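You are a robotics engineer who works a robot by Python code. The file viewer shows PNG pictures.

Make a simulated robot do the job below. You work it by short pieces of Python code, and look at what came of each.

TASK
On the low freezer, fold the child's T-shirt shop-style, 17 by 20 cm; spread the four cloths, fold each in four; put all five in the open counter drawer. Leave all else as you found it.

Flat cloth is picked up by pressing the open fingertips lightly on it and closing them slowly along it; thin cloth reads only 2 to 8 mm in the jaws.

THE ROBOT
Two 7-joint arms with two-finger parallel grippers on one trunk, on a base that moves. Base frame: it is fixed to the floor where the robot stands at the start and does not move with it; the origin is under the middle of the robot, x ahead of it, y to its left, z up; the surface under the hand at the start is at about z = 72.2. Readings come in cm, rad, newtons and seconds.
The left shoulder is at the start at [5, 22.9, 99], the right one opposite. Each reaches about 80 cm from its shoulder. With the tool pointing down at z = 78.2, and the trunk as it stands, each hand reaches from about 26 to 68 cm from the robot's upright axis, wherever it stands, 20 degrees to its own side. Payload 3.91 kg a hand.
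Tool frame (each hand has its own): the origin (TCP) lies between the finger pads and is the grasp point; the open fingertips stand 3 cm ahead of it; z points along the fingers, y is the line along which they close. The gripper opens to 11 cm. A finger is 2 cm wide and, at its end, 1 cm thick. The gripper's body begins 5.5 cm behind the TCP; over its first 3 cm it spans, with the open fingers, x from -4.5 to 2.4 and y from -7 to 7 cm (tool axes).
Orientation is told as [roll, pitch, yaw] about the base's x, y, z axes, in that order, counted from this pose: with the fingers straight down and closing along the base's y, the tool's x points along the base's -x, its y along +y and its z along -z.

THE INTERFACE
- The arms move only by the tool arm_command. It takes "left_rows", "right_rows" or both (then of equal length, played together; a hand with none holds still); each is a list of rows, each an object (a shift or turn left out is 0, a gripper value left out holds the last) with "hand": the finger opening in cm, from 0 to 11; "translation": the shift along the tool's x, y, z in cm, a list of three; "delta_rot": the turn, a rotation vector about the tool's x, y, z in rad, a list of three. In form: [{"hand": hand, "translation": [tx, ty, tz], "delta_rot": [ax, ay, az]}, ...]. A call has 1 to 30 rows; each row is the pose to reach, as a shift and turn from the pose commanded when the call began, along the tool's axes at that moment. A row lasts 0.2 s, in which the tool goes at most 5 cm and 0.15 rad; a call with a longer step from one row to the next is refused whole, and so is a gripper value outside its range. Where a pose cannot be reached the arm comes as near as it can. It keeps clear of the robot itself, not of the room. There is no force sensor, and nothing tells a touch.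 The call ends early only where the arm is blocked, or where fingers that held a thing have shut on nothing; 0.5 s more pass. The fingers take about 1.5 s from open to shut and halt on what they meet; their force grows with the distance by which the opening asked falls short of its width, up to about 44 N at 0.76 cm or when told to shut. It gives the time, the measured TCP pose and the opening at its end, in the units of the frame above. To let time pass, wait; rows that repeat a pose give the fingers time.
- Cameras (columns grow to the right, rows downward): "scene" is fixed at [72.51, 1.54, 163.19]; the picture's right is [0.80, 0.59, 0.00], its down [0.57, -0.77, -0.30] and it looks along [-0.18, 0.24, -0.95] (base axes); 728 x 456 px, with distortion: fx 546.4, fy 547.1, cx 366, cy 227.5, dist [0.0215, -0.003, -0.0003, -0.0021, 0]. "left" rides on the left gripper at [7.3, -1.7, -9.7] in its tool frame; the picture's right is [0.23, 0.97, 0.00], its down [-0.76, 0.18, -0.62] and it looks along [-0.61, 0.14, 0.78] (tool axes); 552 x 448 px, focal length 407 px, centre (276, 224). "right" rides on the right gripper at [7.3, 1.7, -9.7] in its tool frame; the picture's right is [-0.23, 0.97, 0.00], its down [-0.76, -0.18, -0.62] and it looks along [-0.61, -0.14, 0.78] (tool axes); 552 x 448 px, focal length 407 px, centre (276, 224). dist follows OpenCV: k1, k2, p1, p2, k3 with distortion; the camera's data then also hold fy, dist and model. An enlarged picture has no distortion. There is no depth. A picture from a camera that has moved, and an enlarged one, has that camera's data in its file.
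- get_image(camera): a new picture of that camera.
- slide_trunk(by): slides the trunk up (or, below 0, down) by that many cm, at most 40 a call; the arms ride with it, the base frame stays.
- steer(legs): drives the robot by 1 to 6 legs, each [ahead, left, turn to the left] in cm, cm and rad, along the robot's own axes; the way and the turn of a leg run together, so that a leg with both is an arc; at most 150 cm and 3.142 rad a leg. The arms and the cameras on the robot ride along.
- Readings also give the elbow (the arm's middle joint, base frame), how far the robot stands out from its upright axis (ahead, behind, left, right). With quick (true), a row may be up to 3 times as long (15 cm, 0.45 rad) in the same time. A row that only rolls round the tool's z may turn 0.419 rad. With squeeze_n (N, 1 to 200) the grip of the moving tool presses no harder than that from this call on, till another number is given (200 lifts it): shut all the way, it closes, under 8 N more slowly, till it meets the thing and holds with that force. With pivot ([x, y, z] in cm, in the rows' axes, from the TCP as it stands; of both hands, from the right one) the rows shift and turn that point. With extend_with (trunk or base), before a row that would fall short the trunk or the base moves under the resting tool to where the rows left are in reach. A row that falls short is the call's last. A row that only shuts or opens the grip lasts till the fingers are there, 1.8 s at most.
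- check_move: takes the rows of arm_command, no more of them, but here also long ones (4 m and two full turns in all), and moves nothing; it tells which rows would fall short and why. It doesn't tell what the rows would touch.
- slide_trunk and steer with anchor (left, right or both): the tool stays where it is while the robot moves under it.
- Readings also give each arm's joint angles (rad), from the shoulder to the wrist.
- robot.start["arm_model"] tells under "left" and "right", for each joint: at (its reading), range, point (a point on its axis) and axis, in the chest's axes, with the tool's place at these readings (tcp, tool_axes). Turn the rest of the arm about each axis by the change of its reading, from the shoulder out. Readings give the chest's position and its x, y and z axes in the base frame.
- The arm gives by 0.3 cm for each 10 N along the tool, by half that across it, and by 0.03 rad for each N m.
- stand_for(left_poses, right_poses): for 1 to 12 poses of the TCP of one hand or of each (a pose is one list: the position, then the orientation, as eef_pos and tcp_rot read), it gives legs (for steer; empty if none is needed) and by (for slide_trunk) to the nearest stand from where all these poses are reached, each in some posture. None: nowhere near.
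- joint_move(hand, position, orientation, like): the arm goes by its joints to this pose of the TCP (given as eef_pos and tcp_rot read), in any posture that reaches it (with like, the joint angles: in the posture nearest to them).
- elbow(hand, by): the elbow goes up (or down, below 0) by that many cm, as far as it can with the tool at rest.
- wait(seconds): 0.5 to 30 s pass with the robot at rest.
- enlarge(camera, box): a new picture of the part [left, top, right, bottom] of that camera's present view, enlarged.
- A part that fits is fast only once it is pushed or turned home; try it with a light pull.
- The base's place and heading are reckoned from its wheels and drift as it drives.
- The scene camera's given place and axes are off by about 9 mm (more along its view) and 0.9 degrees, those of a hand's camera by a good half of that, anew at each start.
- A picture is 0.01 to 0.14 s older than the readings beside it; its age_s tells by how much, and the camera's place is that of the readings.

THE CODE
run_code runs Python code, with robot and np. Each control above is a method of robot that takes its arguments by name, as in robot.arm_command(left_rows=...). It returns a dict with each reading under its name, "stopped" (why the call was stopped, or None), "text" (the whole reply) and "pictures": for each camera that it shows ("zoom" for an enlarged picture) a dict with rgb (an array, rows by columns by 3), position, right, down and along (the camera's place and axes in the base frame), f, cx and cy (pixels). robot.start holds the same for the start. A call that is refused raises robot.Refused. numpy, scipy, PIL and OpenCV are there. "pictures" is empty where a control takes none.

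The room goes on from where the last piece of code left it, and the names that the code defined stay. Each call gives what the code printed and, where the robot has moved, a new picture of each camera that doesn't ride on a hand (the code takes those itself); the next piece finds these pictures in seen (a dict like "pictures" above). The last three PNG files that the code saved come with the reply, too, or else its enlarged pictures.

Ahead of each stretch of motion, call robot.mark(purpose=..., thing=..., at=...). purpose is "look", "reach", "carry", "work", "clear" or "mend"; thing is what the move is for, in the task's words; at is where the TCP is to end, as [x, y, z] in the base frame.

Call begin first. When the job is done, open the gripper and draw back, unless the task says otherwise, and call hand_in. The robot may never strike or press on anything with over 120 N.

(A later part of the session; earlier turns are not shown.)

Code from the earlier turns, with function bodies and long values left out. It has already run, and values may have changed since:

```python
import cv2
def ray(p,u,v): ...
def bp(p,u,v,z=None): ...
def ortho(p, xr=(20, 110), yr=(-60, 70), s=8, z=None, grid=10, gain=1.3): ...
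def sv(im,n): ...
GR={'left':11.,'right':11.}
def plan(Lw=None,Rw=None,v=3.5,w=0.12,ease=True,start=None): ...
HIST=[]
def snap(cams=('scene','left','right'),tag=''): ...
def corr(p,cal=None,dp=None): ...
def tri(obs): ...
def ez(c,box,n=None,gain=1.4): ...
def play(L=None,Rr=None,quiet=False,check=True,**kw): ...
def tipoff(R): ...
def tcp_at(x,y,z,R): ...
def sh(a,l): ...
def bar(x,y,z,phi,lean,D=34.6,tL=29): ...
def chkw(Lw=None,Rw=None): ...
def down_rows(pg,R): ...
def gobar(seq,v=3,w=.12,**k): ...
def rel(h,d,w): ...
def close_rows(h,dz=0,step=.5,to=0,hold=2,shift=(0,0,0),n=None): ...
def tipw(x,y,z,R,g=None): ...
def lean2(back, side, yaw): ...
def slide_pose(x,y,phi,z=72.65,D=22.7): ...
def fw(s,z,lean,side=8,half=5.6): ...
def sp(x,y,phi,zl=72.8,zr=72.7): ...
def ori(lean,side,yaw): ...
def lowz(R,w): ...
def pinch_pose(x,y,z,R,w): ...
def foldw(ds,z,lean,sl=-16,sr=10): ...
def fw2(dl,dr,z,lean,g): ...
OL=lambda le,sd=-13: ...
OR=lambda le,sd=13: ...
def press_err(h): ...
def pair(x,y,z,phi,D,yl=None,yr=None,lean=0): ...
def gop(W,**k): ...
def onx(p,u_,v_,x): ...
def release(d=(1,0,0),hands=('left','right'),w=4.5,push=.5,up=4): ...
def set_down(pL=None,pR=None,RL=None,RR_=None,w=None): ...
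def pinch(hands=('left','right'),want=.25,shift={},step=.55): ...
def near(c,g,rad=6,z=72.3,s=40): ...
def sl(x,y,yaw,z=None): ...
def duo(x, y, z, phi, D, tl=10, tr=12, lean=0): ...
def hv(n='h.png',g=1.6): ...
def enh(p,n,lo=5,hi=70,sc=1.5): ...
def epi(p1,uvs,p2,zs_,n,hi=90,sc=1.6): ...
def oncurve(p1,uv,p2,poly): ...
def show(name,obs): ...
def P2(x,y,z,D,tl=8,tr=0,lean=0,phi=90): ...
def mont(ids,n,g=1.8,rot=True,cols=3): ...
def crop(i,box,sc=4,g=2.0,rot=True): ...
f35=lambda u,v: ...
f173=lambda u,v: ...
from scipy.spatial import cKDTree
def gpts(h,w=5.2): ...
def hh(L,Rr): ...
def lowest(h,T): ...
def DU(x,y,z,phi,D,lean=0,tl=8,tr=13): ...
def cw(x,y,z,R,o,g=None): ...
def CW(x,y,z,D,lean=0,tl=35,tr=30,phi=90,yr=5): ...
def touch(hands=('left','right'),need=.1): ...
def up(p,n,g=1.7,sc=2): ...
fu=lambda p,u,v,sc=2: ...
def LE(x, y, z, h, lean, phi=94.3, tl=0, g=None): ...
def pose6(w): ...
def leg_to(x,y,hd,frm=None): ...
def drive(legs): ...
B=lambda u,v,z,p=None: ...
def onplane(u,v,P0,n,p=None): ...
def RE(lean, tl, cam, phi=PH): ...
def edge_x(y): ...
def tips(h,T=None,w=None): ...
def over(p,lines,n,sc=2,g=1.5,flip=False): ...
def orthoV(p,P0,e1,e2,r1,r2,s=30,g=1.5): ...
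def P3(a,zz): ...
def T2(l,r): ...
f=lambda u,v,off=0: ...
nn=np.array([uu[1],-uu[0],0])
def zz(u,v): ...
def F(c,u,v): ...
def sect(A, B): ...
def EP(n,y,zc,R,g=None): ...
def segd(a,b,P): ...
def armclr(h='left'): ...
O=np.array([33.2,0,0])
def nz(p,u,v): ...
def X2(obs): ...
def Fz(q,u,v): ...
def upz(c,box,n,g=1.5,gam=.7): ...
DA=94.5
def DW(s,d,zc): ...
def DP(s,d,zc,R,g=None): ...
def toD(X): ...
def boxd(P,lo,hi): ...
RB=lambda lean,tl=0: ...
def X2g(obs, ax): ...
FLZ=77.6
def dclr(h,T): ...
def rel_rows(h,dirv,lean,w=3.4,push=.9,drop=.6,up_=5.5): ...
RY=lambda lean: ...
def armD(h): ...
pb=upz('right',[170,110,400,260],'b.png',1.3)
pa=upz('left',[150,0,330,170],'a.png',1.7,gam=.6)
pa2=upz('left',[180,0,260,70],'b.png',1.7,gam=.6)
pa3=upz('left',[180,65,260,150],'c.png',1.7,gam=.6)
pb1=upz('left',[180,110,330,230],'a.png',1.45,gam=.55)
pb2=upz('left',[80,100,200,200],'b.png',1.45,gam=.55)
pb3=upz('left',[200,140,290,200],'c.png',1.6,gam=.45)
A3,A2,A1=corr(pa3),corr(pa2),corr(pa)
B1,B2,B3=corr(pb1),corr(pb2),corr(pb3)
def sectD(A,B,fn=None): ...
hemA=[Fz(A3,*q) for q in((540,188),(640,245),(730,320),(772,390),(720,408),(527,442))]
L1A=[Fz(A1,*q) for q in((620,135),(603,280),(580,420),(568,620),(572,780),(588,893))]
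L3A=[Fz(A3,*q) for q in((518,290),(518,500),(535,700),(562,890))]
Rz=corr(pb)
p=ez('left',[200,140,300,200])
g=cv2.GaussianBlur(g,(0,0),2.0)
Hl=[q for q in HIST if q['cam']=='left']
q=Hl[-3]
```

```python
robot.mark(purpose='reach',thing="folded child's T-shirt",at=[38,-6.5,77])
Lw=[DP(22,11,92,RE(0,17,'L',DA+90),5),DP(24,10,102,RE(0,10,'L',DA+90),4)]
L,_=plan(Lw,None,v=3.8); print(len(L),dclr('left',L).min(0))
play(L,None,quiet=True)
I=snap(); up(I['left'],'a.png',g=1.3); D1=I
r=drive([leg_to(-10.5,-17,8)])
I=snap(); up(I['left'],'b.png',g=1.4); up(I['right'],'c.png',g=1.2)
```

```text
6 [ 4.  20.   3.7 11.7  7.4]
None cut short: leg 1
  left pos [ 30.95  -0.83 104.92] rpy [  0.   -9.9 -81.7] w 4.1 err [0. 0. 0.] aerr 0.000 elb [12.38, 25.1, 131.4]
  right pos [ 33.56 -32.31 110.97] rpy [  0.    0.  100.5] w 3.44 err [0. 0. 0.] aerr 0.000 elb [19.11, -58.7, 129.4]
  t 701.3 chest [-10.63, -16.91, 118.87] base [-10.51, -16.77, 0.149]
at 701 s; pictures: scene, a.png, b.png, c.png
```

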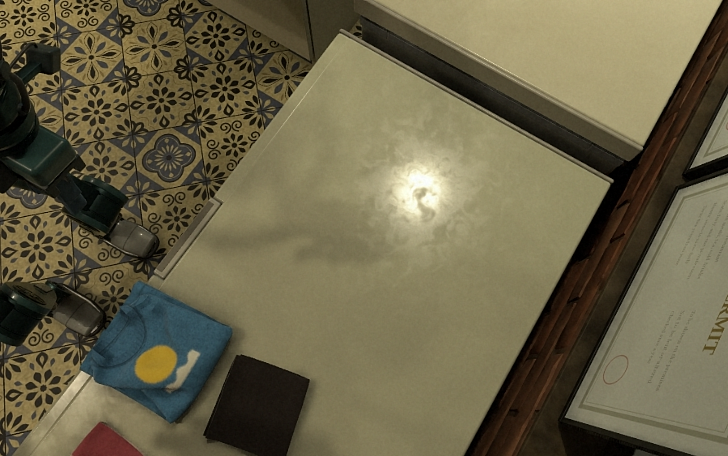

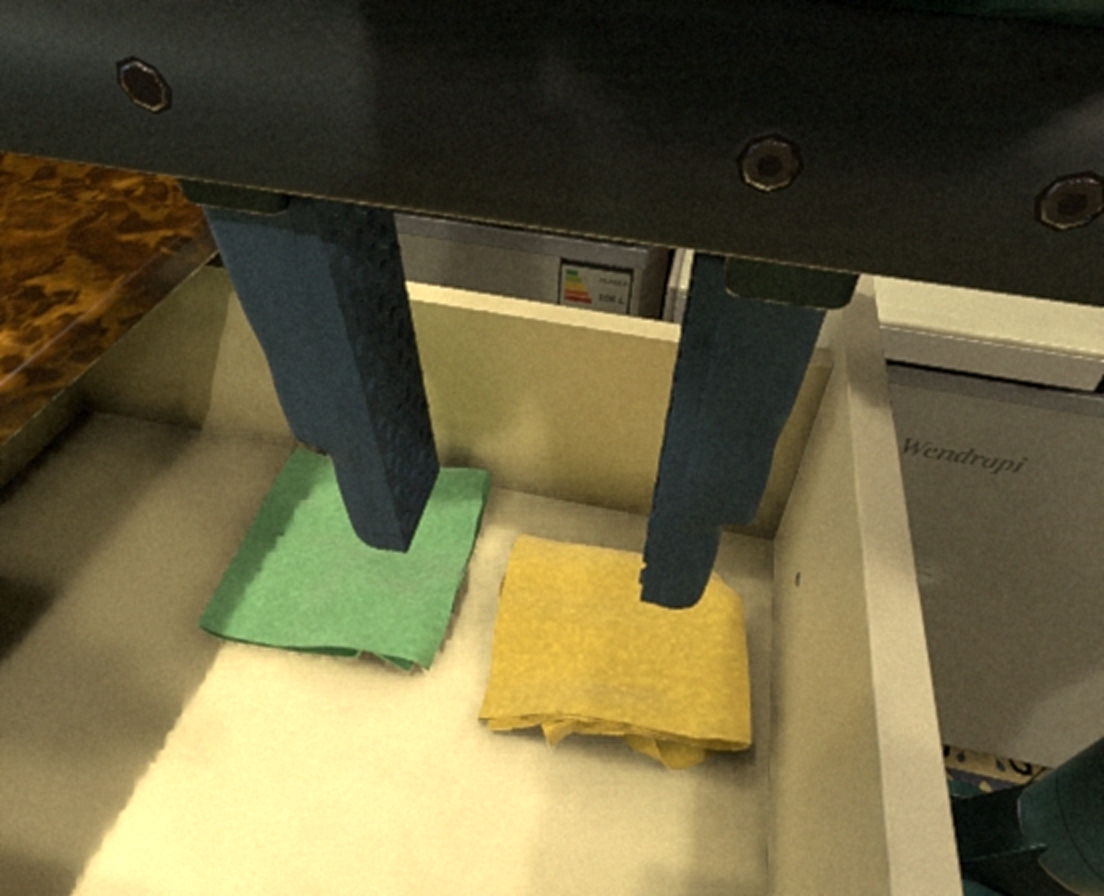

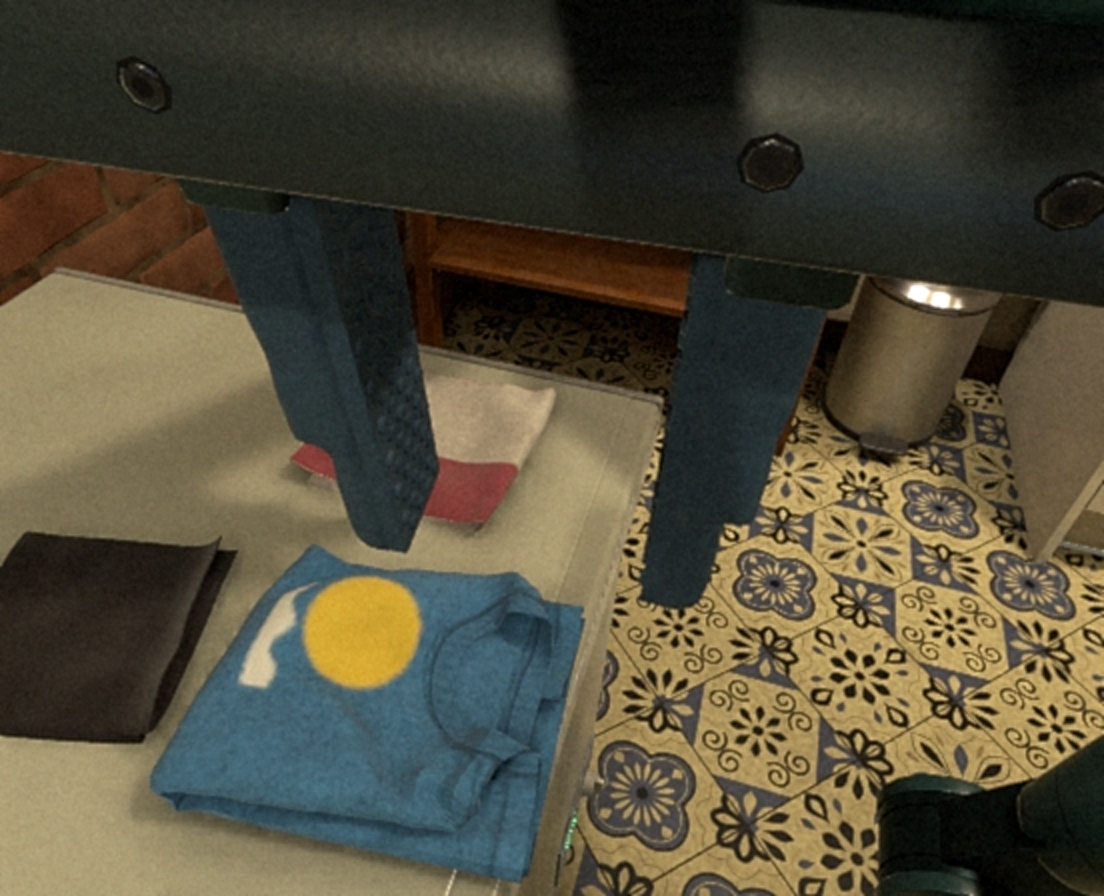

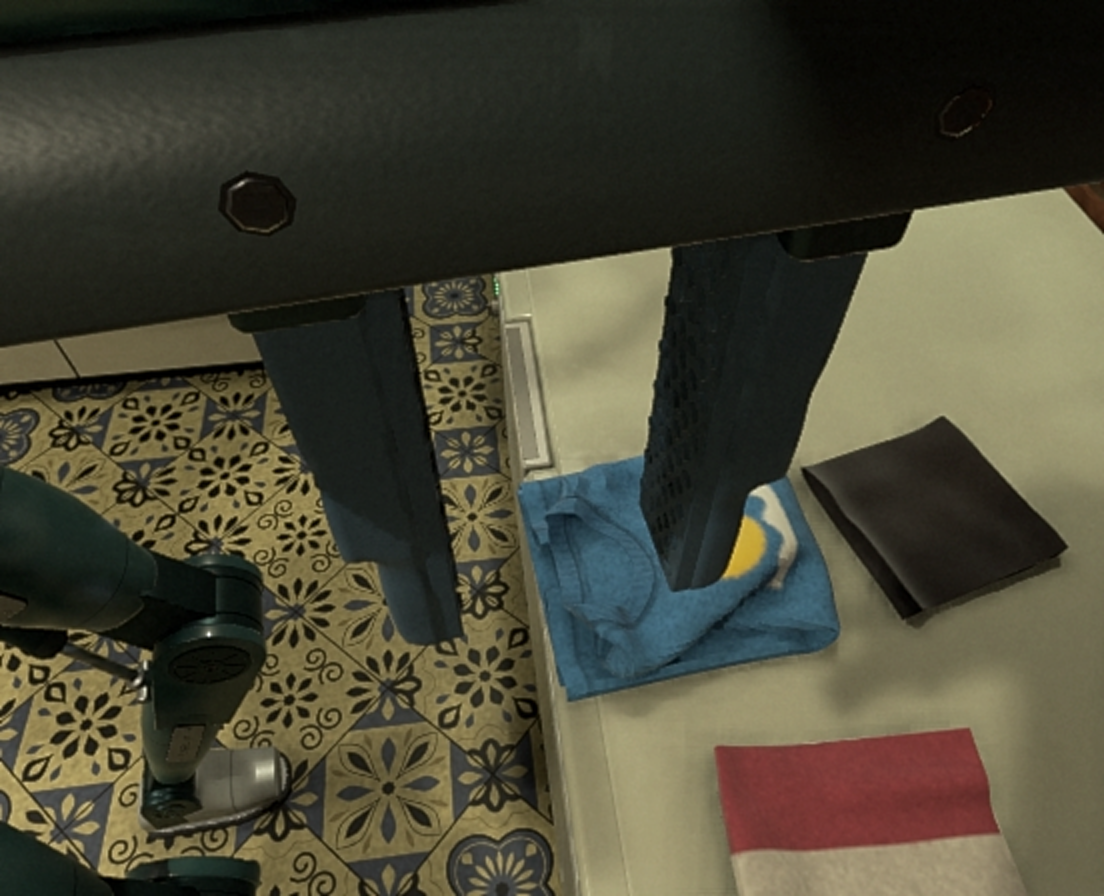

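```python
print(r['text'][-600:])
SL=upz('left',[230,0,400,200],'a.png',1.5,gam=.75); SR=upz('right',[170,80,310,240],'b.png',1.6,gam=.75)
SS=ez('scene',[60,265,250,430]); sv(cv2.resize(np.clip(SS['rgb']*1.9,0,255).astype(np.uint8),None,fx=2,fy=2,interpolation=cv2.INTER_CUBIC),'c.png')
```

```text
ripper_width: 4.1
left_joint angles: [2.089, 0.576, -2.065, 1.848, 2.032, -1.131, -0.492]
left_elbow: [12.38, 25.1, 131.4]
right_eef_pos: [33.56, -32.31, 110.97]
right_tcp_rot: [0.0, 0.0, 1.754]
right_gripper_width: 3.44
right_joint angles: [2.119, 0.881, -1.887, 1.925, -1.211, 1.566, 2.52]
right_elbow: [19.11, -58.7, 129.4]
trunk travel left (down, up): [-40.9, 9.4]
robot x, y, heading: [-10.51, -16.77, 0.149]
stands out: [49.0, 30.0, 45.0, 52.0]
chest position: [-10.63, -16.91, 118.87]
chest axes: [[0.9895, 0.1442, -0.0002], [-0.1442, 0.9895, -0.0002], [0.0001, 0.0003, 1.0]]
cut short: leg 1
at 701 s; pictures: a.png, b.png, c.png
```

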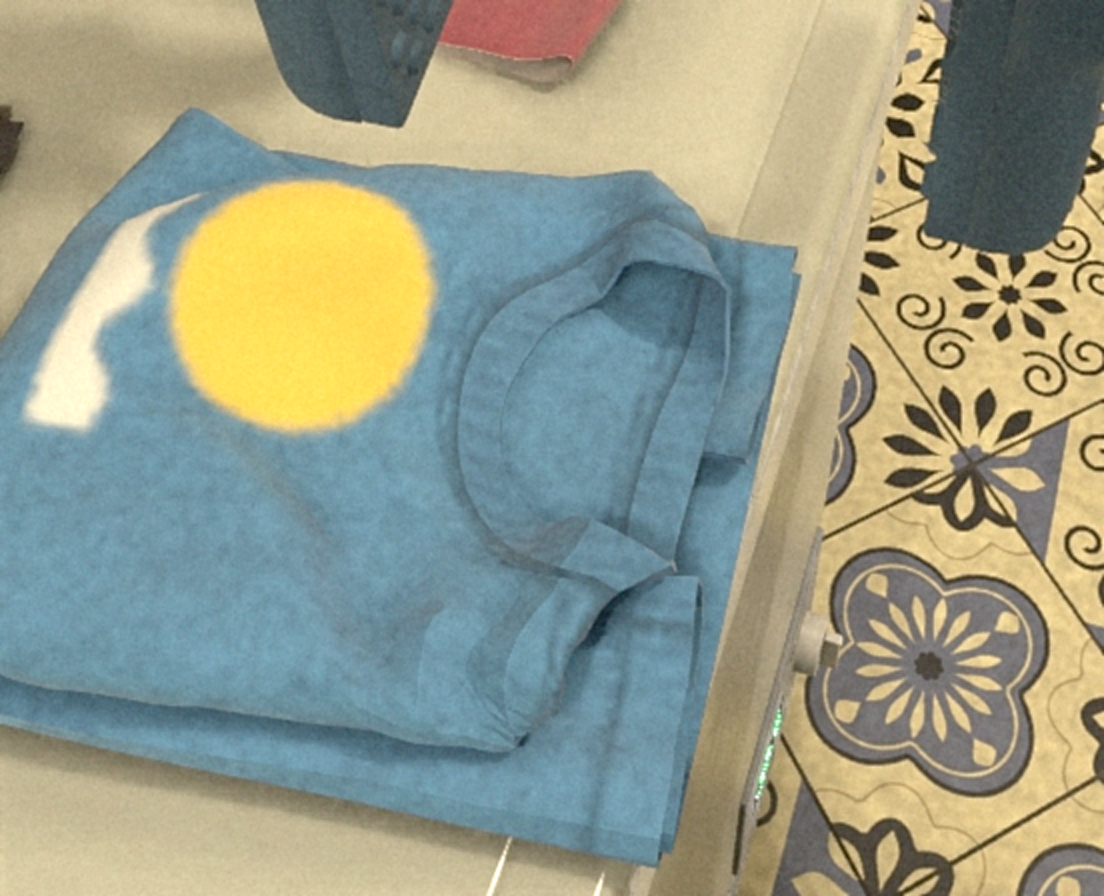

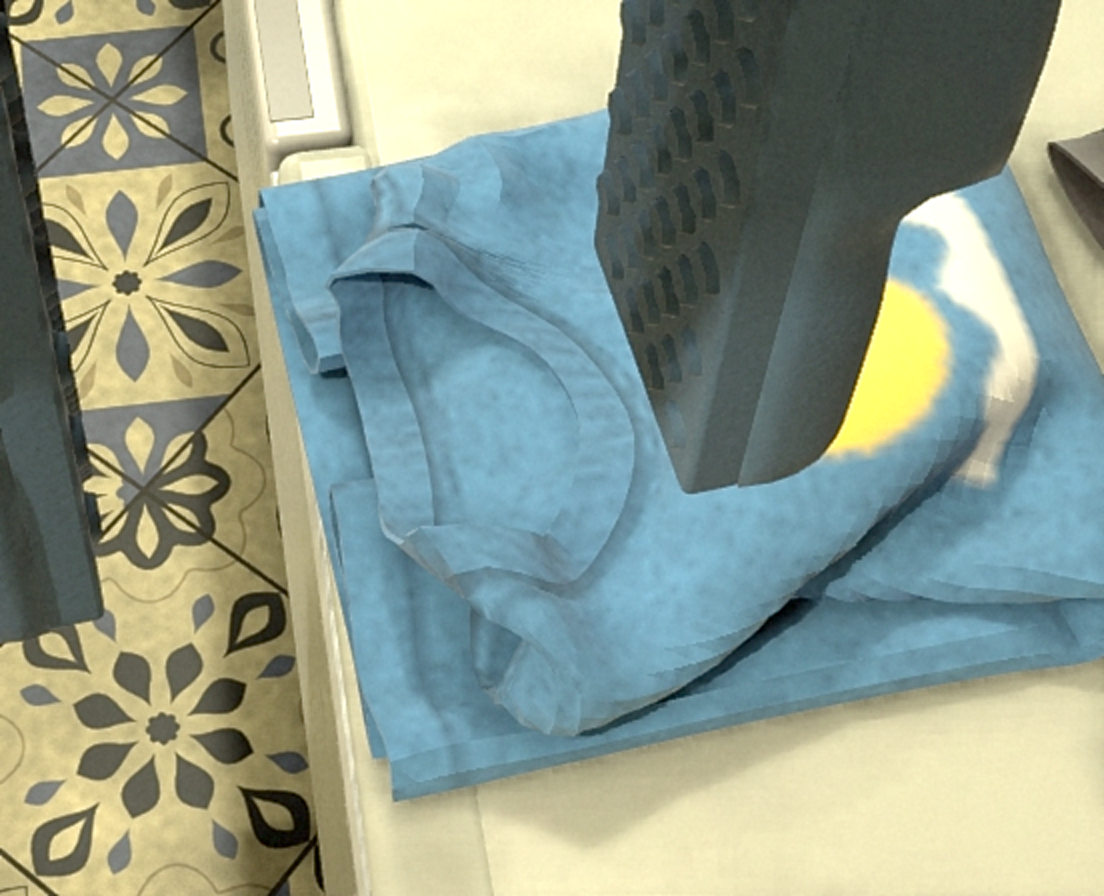

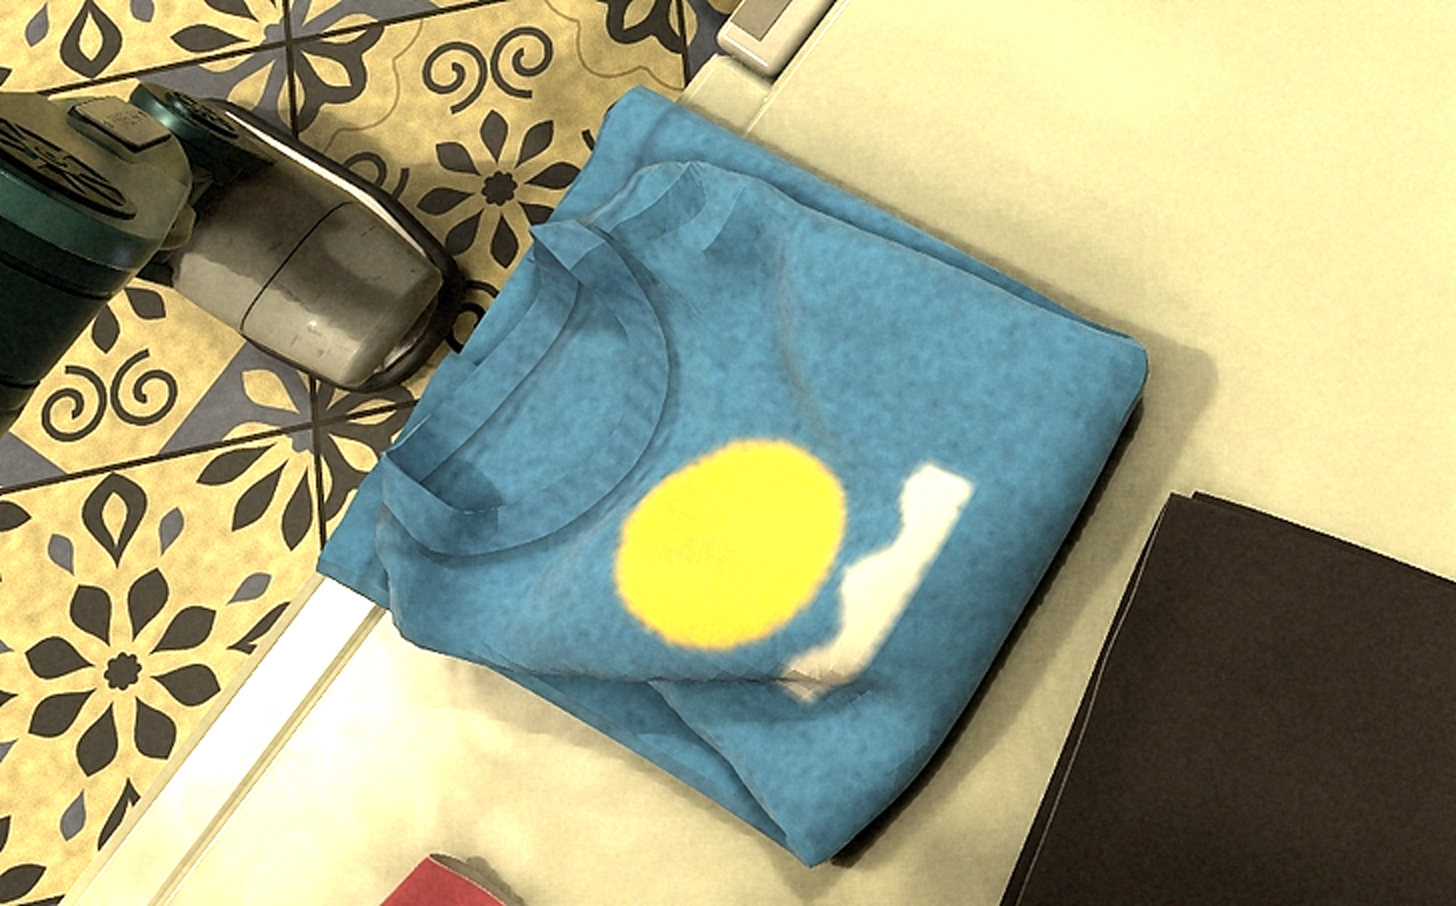

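```python
qL,qR,qS=corr(SL),corr(SR),corr(SS)
def Sz(q,u,v): return (q,(u+.5)/2-.5,(v+.5)/2-.5)
pts={'hemL':((657,865),(260,190),(638,86)),'hemR':((795,246),(393,800),(318,572)),'colL':((675,568),(330,283),(530,228)),'colR':((722,275),(385,530),(383,452)),'shL':((520,745),(378,172),(695,162)),'shR':((648,172),(572,735),(415,645)),
'flapL':((698,577),(315,372),None),'flapR':((745,462),(332,492),None),'wave':((25,420),None,(972,485)),'colbot':((458,420),(635,440),(650,410))}
for k,(a,b,c) in pts.items():
    if a and b:
        X,e=tri([Fz(qL,*a),Fz(qR,*b)]); s=k+' %s %s'%(np.round(X,2),e)
        if c: Y=bp(*Sz(qS,*c),X[2]); s+='  scene-minus-told %s'%np.round((Y-X)[:2],2)
        print(s,' n %.2f'%((X-O)@nn))
cl,cr=corr(I['left']),corr(I['right'])
sv(np.hstack([ortho(cl,xr=(26,58),yr=(-26,2),s=22,z=72.1,grid=2,gain=1.5),ortho(cr,xr=(26,58),yr=(-26,2),s=22,z=72.1,grid=2,gain=1.4)]),'a.png')
sv(ortho(qS,xr=(26,58),yr=(-26,2),s=22,z=72.1,grid=2,gain=1.5),'b.png')
```

```text
hemL [32.63 -5.3  73.49] [0.01, 0.01]  scene-minus-told [ 0.17 -0.3 ]  n -0.99
hemR [ 35.16 -21.2   73.19] [0.11, 0.11]  scene-minus-told [ 0.11 -0.16]  n 0.29
colL [ 34.22 -10.03  76.2 ] [0.01, 0.01]  scene-minus-told [ 0.23 -0.19]  n 0.23
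colR [ 35.45 -16.86  77.13] [0.38, 0.38]  scene-minus-told [ 0.58 -0.14]  n 0.92
shL [35.75 -5.9  74.96] [0.19, 0.19]  scene-minus-told [ 0.6  -0.21]  n 2.08
shR [ 39.06 -20.65  74.99] [0.28, 0.28]  scene-minus-told [ 0.54 -0.02]  n 4.22
flapL [ 33.93 -11.08  74.06] [0.13, 0.13]  n -0.14
flapR [ 34.09 -14.23  73.93] [0.03, 0.03]  n -0.23
colbot [ 41.18 -12.93  73.4 ] [0.07, 0.07]  scene-minus-told [-1.47  0.61]  n 6.94
at 701 s; pictures: a.png, b.png
```

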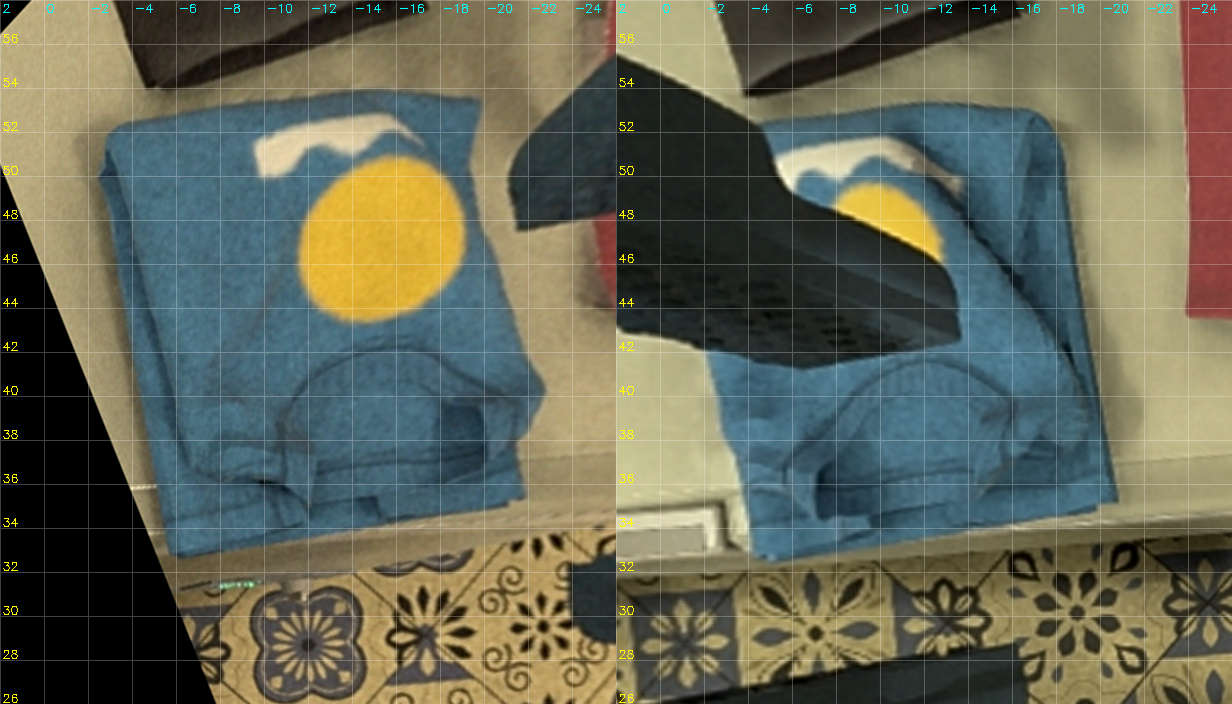

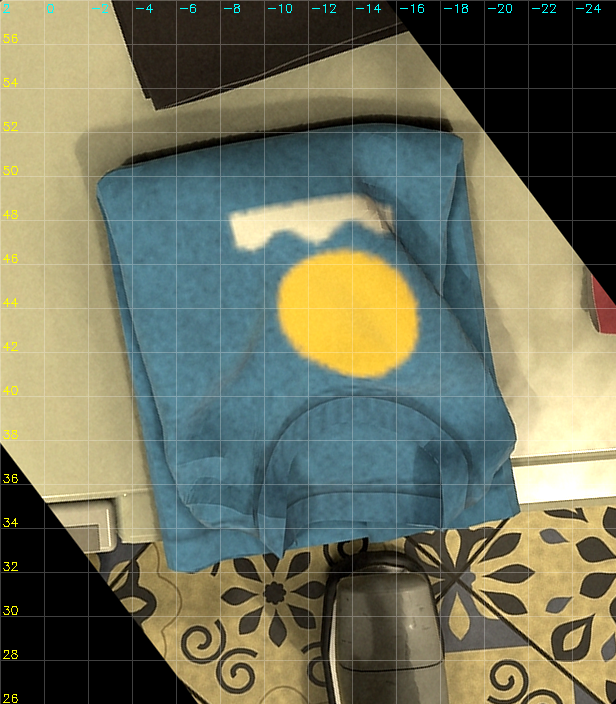

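```python
RSL=lambda lean,phi=94.5,tl=-12:RE(lean,tl,'L',phi); RSR=lambda lean,phi=94.5,tl=-34:RE(lean,tl,'R',phi)
def gp2(h,w):
    return np.vstack([gpts(h,w),[[-6,y,z_] for y in(-2,0,2) for z_ in(-8.5,-10.5,-12.5)]])
def gap(a,b,w=.8):
    return cKDTree(gp2('left',w)@a[1].T+a[0]).query(gp2('right',w)@b[1].T+b[0])[0].min()
for sep in(7.5,8,8.5,9):
    print(sep,[(tl,tr,round(gap(EP(-1,-13+sep/2,73,RSL(50,tl=tl)),EP(-1,-13-sep/2,73,RSR(50,tl=tr))),1)) for tl,tr in((-12,-34),(-10,-34),(-8,-34),(-10,-38))])
a=EP(-1,-9,73,RSL(52),10); b=EP(-1,-17.5,73,RSR(52),10)
print(chkw([tipw(42.3,-10,80,RE(0,0,'L',99)),tipw(42.3,-10,73.3,RE(0,0,'L',99)),tipw(36,-10,82,RSL(15)),EP(-4,-9,80,RSL(50)),EP(-4,-9,71.5,RSL(52)),a],[tipw(29,-26,95,RSR(20,tl=-15)),tipw(26,-21,82,RSR(45)),tipw(26,-21,82,RSR(45)),EP(-4,-17.5,80,RSR(50)),EP(-4,-17.5,71.5,RSR(52)),b]))
for h,(p,R,g) in(('left',a),('right',b)):
    P=gp2(h,10)@R.T+p; n_=(P-O)@nn; print(h,'wrist',np.round(p-19*R[:,2],1),'cam',np.round(p+R@np.array([7.3,-1.7 if h=='left' else 1.7,-9.7]),1),'min z over lid',P[n_>-.8][:,2].min().round(1))
# drawer end poses
sG=dict(GR)
for lean,d,zc,w in((28,26.5,93,1),(28,22,86,1),(24,15,80.3,1),(16,12.5,81,4.5)):
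    GR['left']=GR['right']=w
    a=DP(29.3,d,zc,RSL(lean,DA+90)); b=DP(20.8,d,zc,RSR(lean,DA+90)); print(lean,d,zc,dclr('left',[a]),dclr('right',[b]),'rcam',np.round(toD(b[0]+b[1]@np.array([7.3,1.7,-9.7])),1))
GR.update(sG)
```

```text
7.5 [(-12, -34, np.float64(0.5)), (-10, -34, np.float64(0.9)), (-8, -34, np.float64(1.2)), (-10, -38, np.float64(1.5))]
8 [(-12, -34, np.float64(0.9)), (-10, -34, np.float64(1.3)), (-8, -34, np.float64(1.7)), (-10, -38, np.float64(2.0))]
8.5 [(-12, -34, np.float64(1.3)), (-10, -34, np.float64(1.8)), (-8, -34, np.float64(2.2)), (-10, -38, np.float64(2.4))]
9 [(-12, -34, np.float64(1.7)), (-10, -34, np.float64(2.2)), (-8, -34, np.float64(2.7)), (-10, -38, np.float64(2.9))]
every row is in reach
left wrist [ 16.4 -14.9  86.2] cam [20.6 -5.4 80.2] min z over lid 76.8
right wrist [ 20.2 -30.9  84.2] cam [ 28.5 -31.1  75.6] min z over lid 76.6
28 26.5 93 [[16.9 23.4  7.   1.6 14.4]] [[16.9  7.8 15.6  1.4 14.1]] rcam [ 7.7 22.  97.9]
28 22 86 [[ 9.8 21.2  5.7  5.   7.4]] [[ 9.8  4.  15.4  4.2  7.1]] rcam [ 7.7 17.5 90.9]
24 15 80.3 [[ 3.1 20.1  1.  11.5  1.8]] [[ 3.   4.  15.4 11.2  1.5]] rcam [ 7.7 10.8 85.5]
16 12.5 81 [[ 2.  20.3  2.6 12.7  2.2]] [[ 2.   4.  15.4 12.6  1.9]] rcam [ 7.7  9.1 86.7]
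at 701 s; pictures: scene
```

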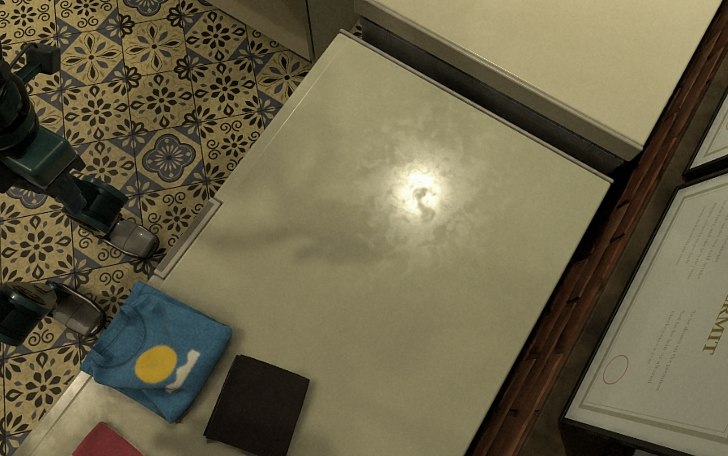

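```python
Rp=RE(0,0,'L',99)
Lw=[tipw(37,-6,90,RE(0,4,'L',99),5),tipw(42.3,-9.8,79,Rp,5),tipw(42.3,-9.8,76,Rp,5)]
Rw=[tipw(30,-27,98,RSR(14,tl=-12),5),tipw(27,-23,87,RSR(35,tl=-27),8),tipw(26.5,-22,83,RSR(42),9)]
L,Rr=plan(Lw,Rw,v=3.2,w=.13); print(len(L),hh(L,Rr).min())
n0=len(L)
L+= [tipw(42.3,-9.8,zc,Rp) for zc in(75.2,74.5,73.9,73.6)]; Rr+=[(Rr[-1][0],Rr[-1][1],None)]*4
play(L,Rr); print('press',press_err('left'))
I=snap(); up(I['left'],'a.png',g=1.5); up(I['right'],'b.png',g=1.5)
```

```text
11 8.0
  left pos [42.28 -9.84 76.63] rpy [  0.1  -0.1 -81. ] w 4.97 err [-0.02 -0.04  0.08] aerr 0.003 elb [20.9, 5.31, 110.41]
  right pos [ 25.   -23.82  84.82] rpy [-47.4 -24.5 118.9] w 9.0 err [ 0.   -0.05  0.  ] aerr 0.002 elb [0.4, -61.29, 97.59]
  t 705.3 chest [-10.67, -16.95, 118.87] base [-10.51, -16.79, 0.149]
press 0.0799999999999983
at 705 s; pictures: scene, a.png, b.png
```

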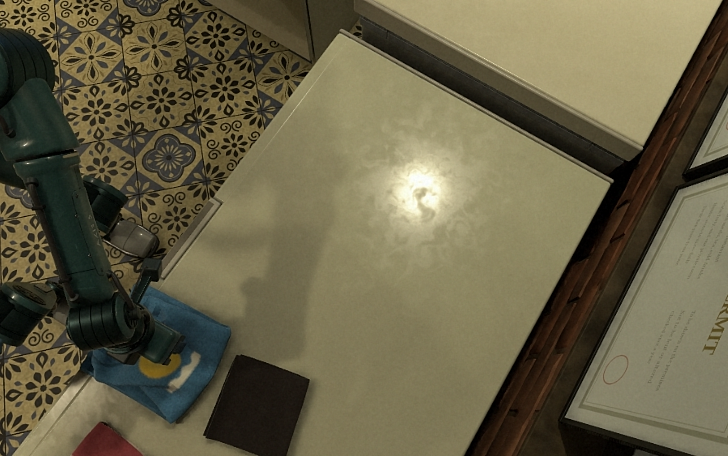

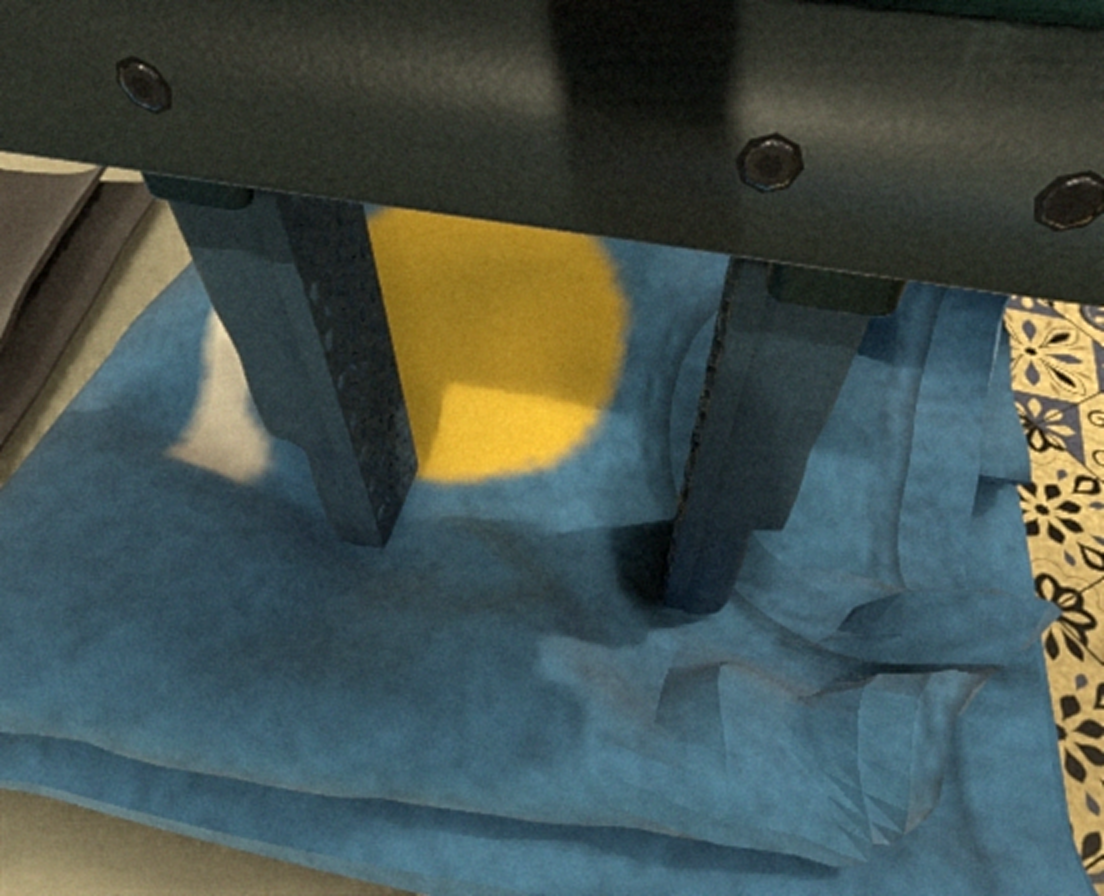

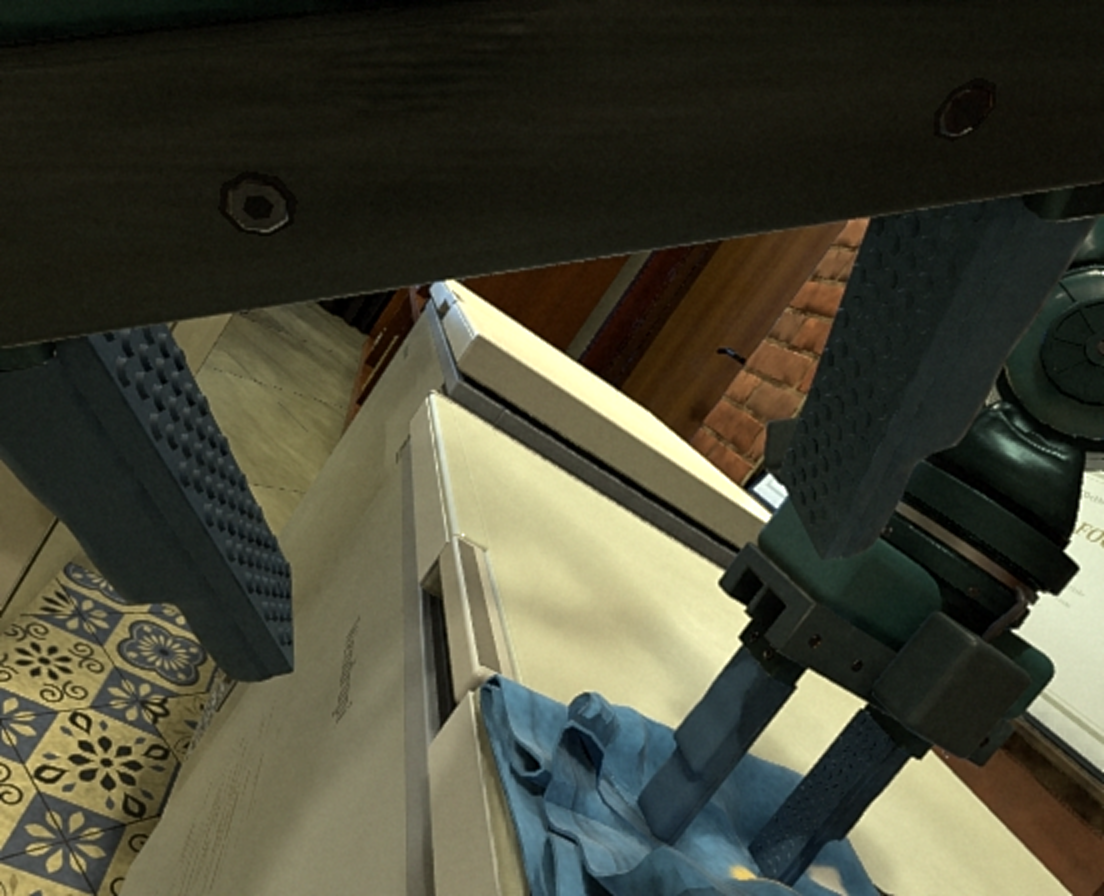

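```python
robot.mark(purpose='work',thing="pull the folded T-shirt's end over the edge",at=[38.7,-10.5,76.3])
play([tipw(42.3,-9.8,73.38,Rp)],None,quiet=True); print(press_err('left'))
c0=np.array([42.3,-9.8,73.38]); dl=-3.6*nn+np.array([0,-.35,0])
T=[tipw(*(c0+dl*t),RE(0,0,'L',99-4.5*t)) for t in(.08,.25,.45,.65,.82,.94,1)]
play(T,None); print(press_err('left'))
I=snap(); up(I['left'],'a.png',g=1.5); pr=upz('right',[180,0,400,180],'b.png',1.5)
```

```text
0.1700000000000017
  left pos [ 38.79 -10.52  76.48] rpy [  0.2  -0.3 -85.4] w 4.97 err [ 0.08 -0.09  0.15] aerr 0.007 elb [21.21, 7.7, 111.8]
  right pos [ 25.   -23.82  84.82] rpy [-47.4 -24.5 118.9] w 9.0 err [ 0.   -0.05  0.  ] aerr 0.002 elb [0.4, -61.29, 97.59]
  t 707.5 chest [-10.69, -16.94, 118.86] base [-10.51, -16.79, 0.149]
0.15000000000000568
at 708 s; pictures: scene, a.png, b.png
```

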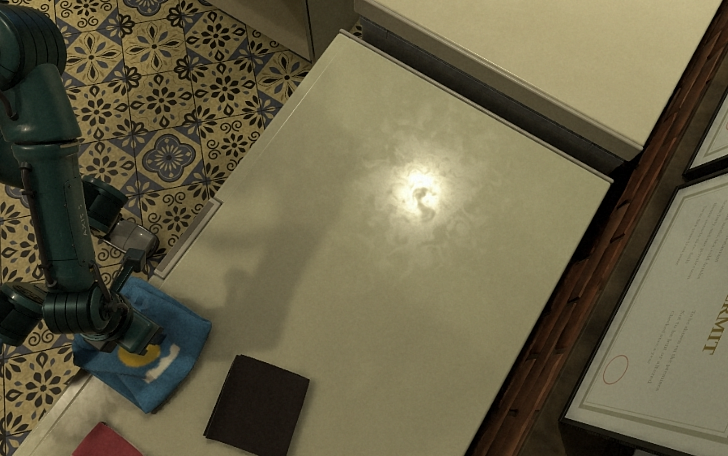

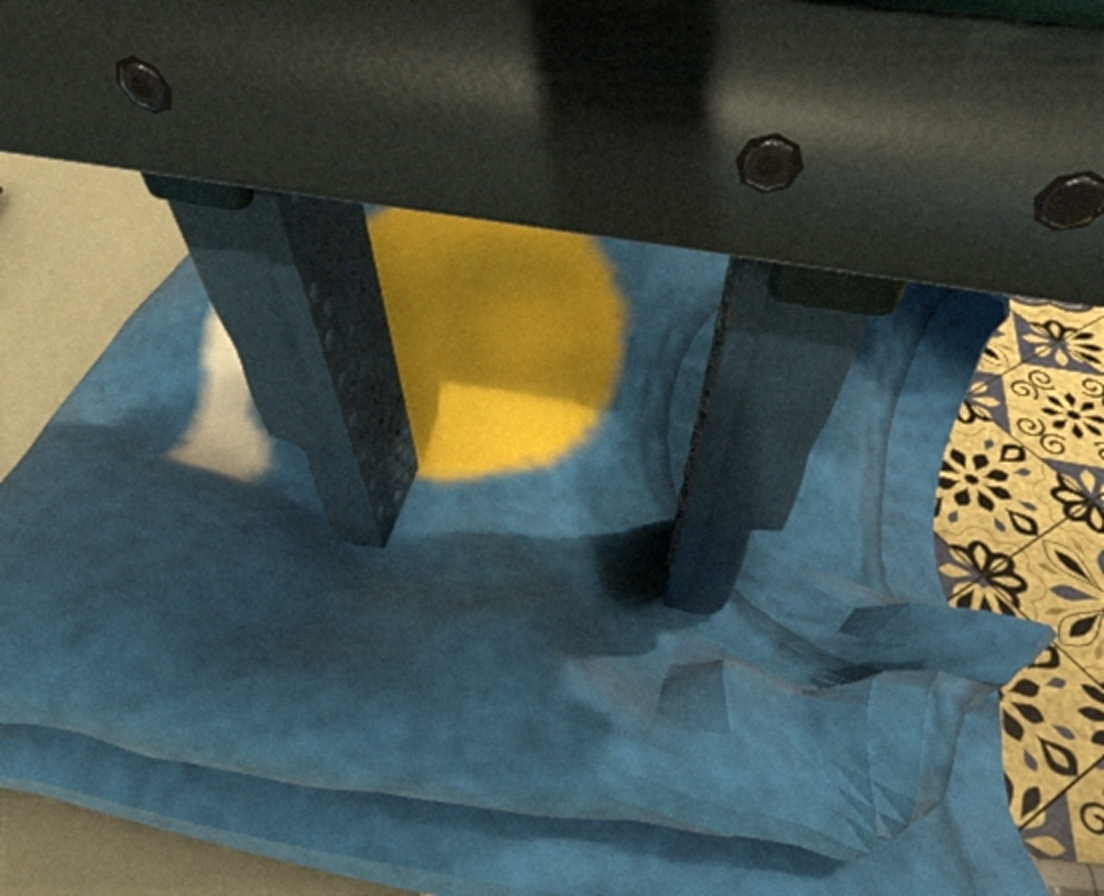

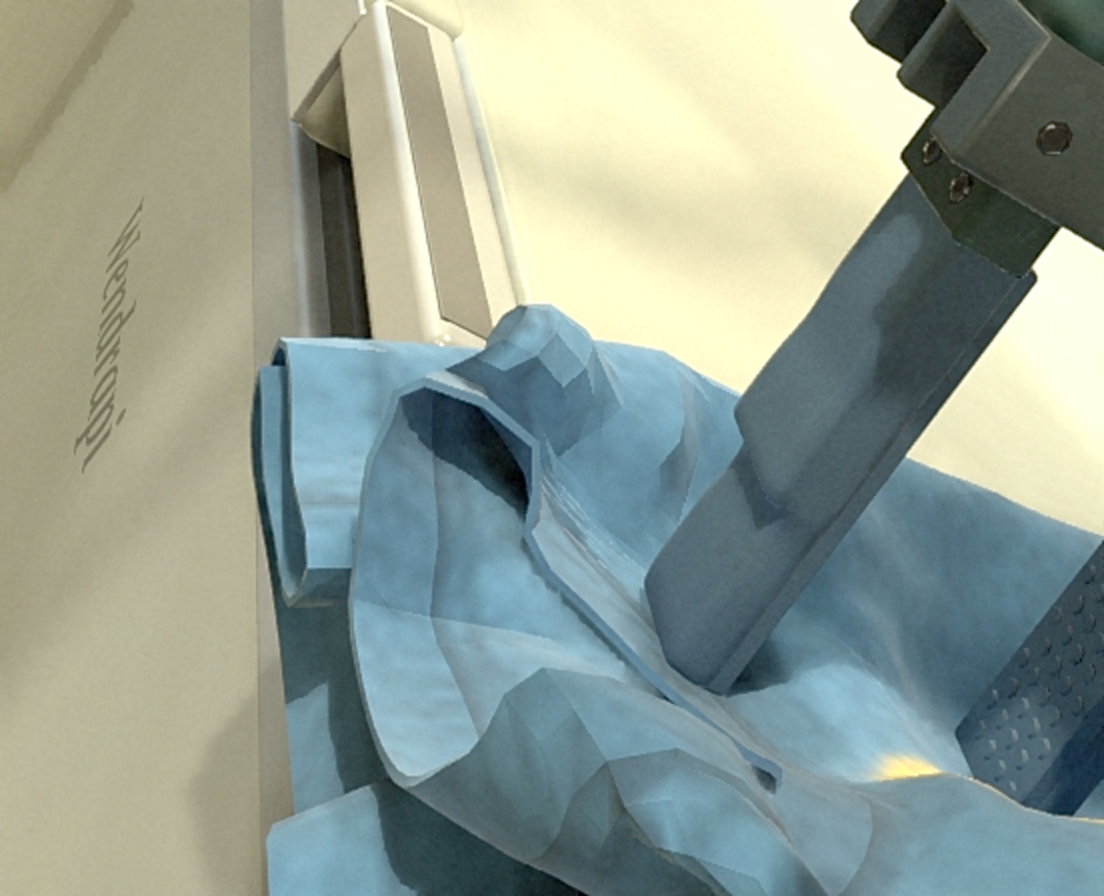

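```python
robot.mark(purpose='reach',thing="shoulders and hem of the folded T-shirt",at=[33,-9,73])
Lw=[tipw(38.7,-10.3,77.5,RSL(0,tl=0),5),tipw(35,-9.5,82,RSL(18,tl=-5),7.5),EP(-5.0,-9.0,79.5,RSL(48),10)]
Rw=[tipw(26.6,-21.8,82.8,RSR(42),9),tipw(27,-21,82.2,RSR(43),9.3),EP(-5.0,-18.2,79.5,RSR(48),10)]
L,Rr=plan(Lw,Rw,v=2.8,w=.13); print(len(L),hh(L,Rr).min(),lowest('left',L),lowest('right',Rr).min())
play(L,Rr)
I=snap(); up(I['left'],'a.png',g=1.7); up(I['right'],'b.png',g=1.7)
SS=ez('scene',[40,255,230,420]); sv(cv2.resize(np.clip(SS['rgb']*1.9,0,255).astype(np.uint8),None,fx=2,fy=2,interpolation=cv2.INTER_CUBIC),'c.png')
```

```text
10 3.5 [74.4 76.8 78.7 80.2 80.3 79.7 78.8 77.5 75.6 74.8] 74.5
  left pos [26.77 -9.83 81.44] rpy [ 48.8   8.  -76.6] w 10.12 err [-0.05 -0.05  0.01] aerr 0.004 elb [21.41, 7.39, 112.4]
  right pos [ 27.91 -20.03  81.14] rpy [-53.4 -21.9 121.1] w 9.9 err [-0.04 -0.04  0.  ] aerr 0.003 elb [-4.21, -52.8, 91.11]
  t 711.2 chest [-10.67, -16.95, 118.86] base [-10.51, -16.79, 0.149]
at 711 s; pictures: scene, a.png, b.png, c.png
```

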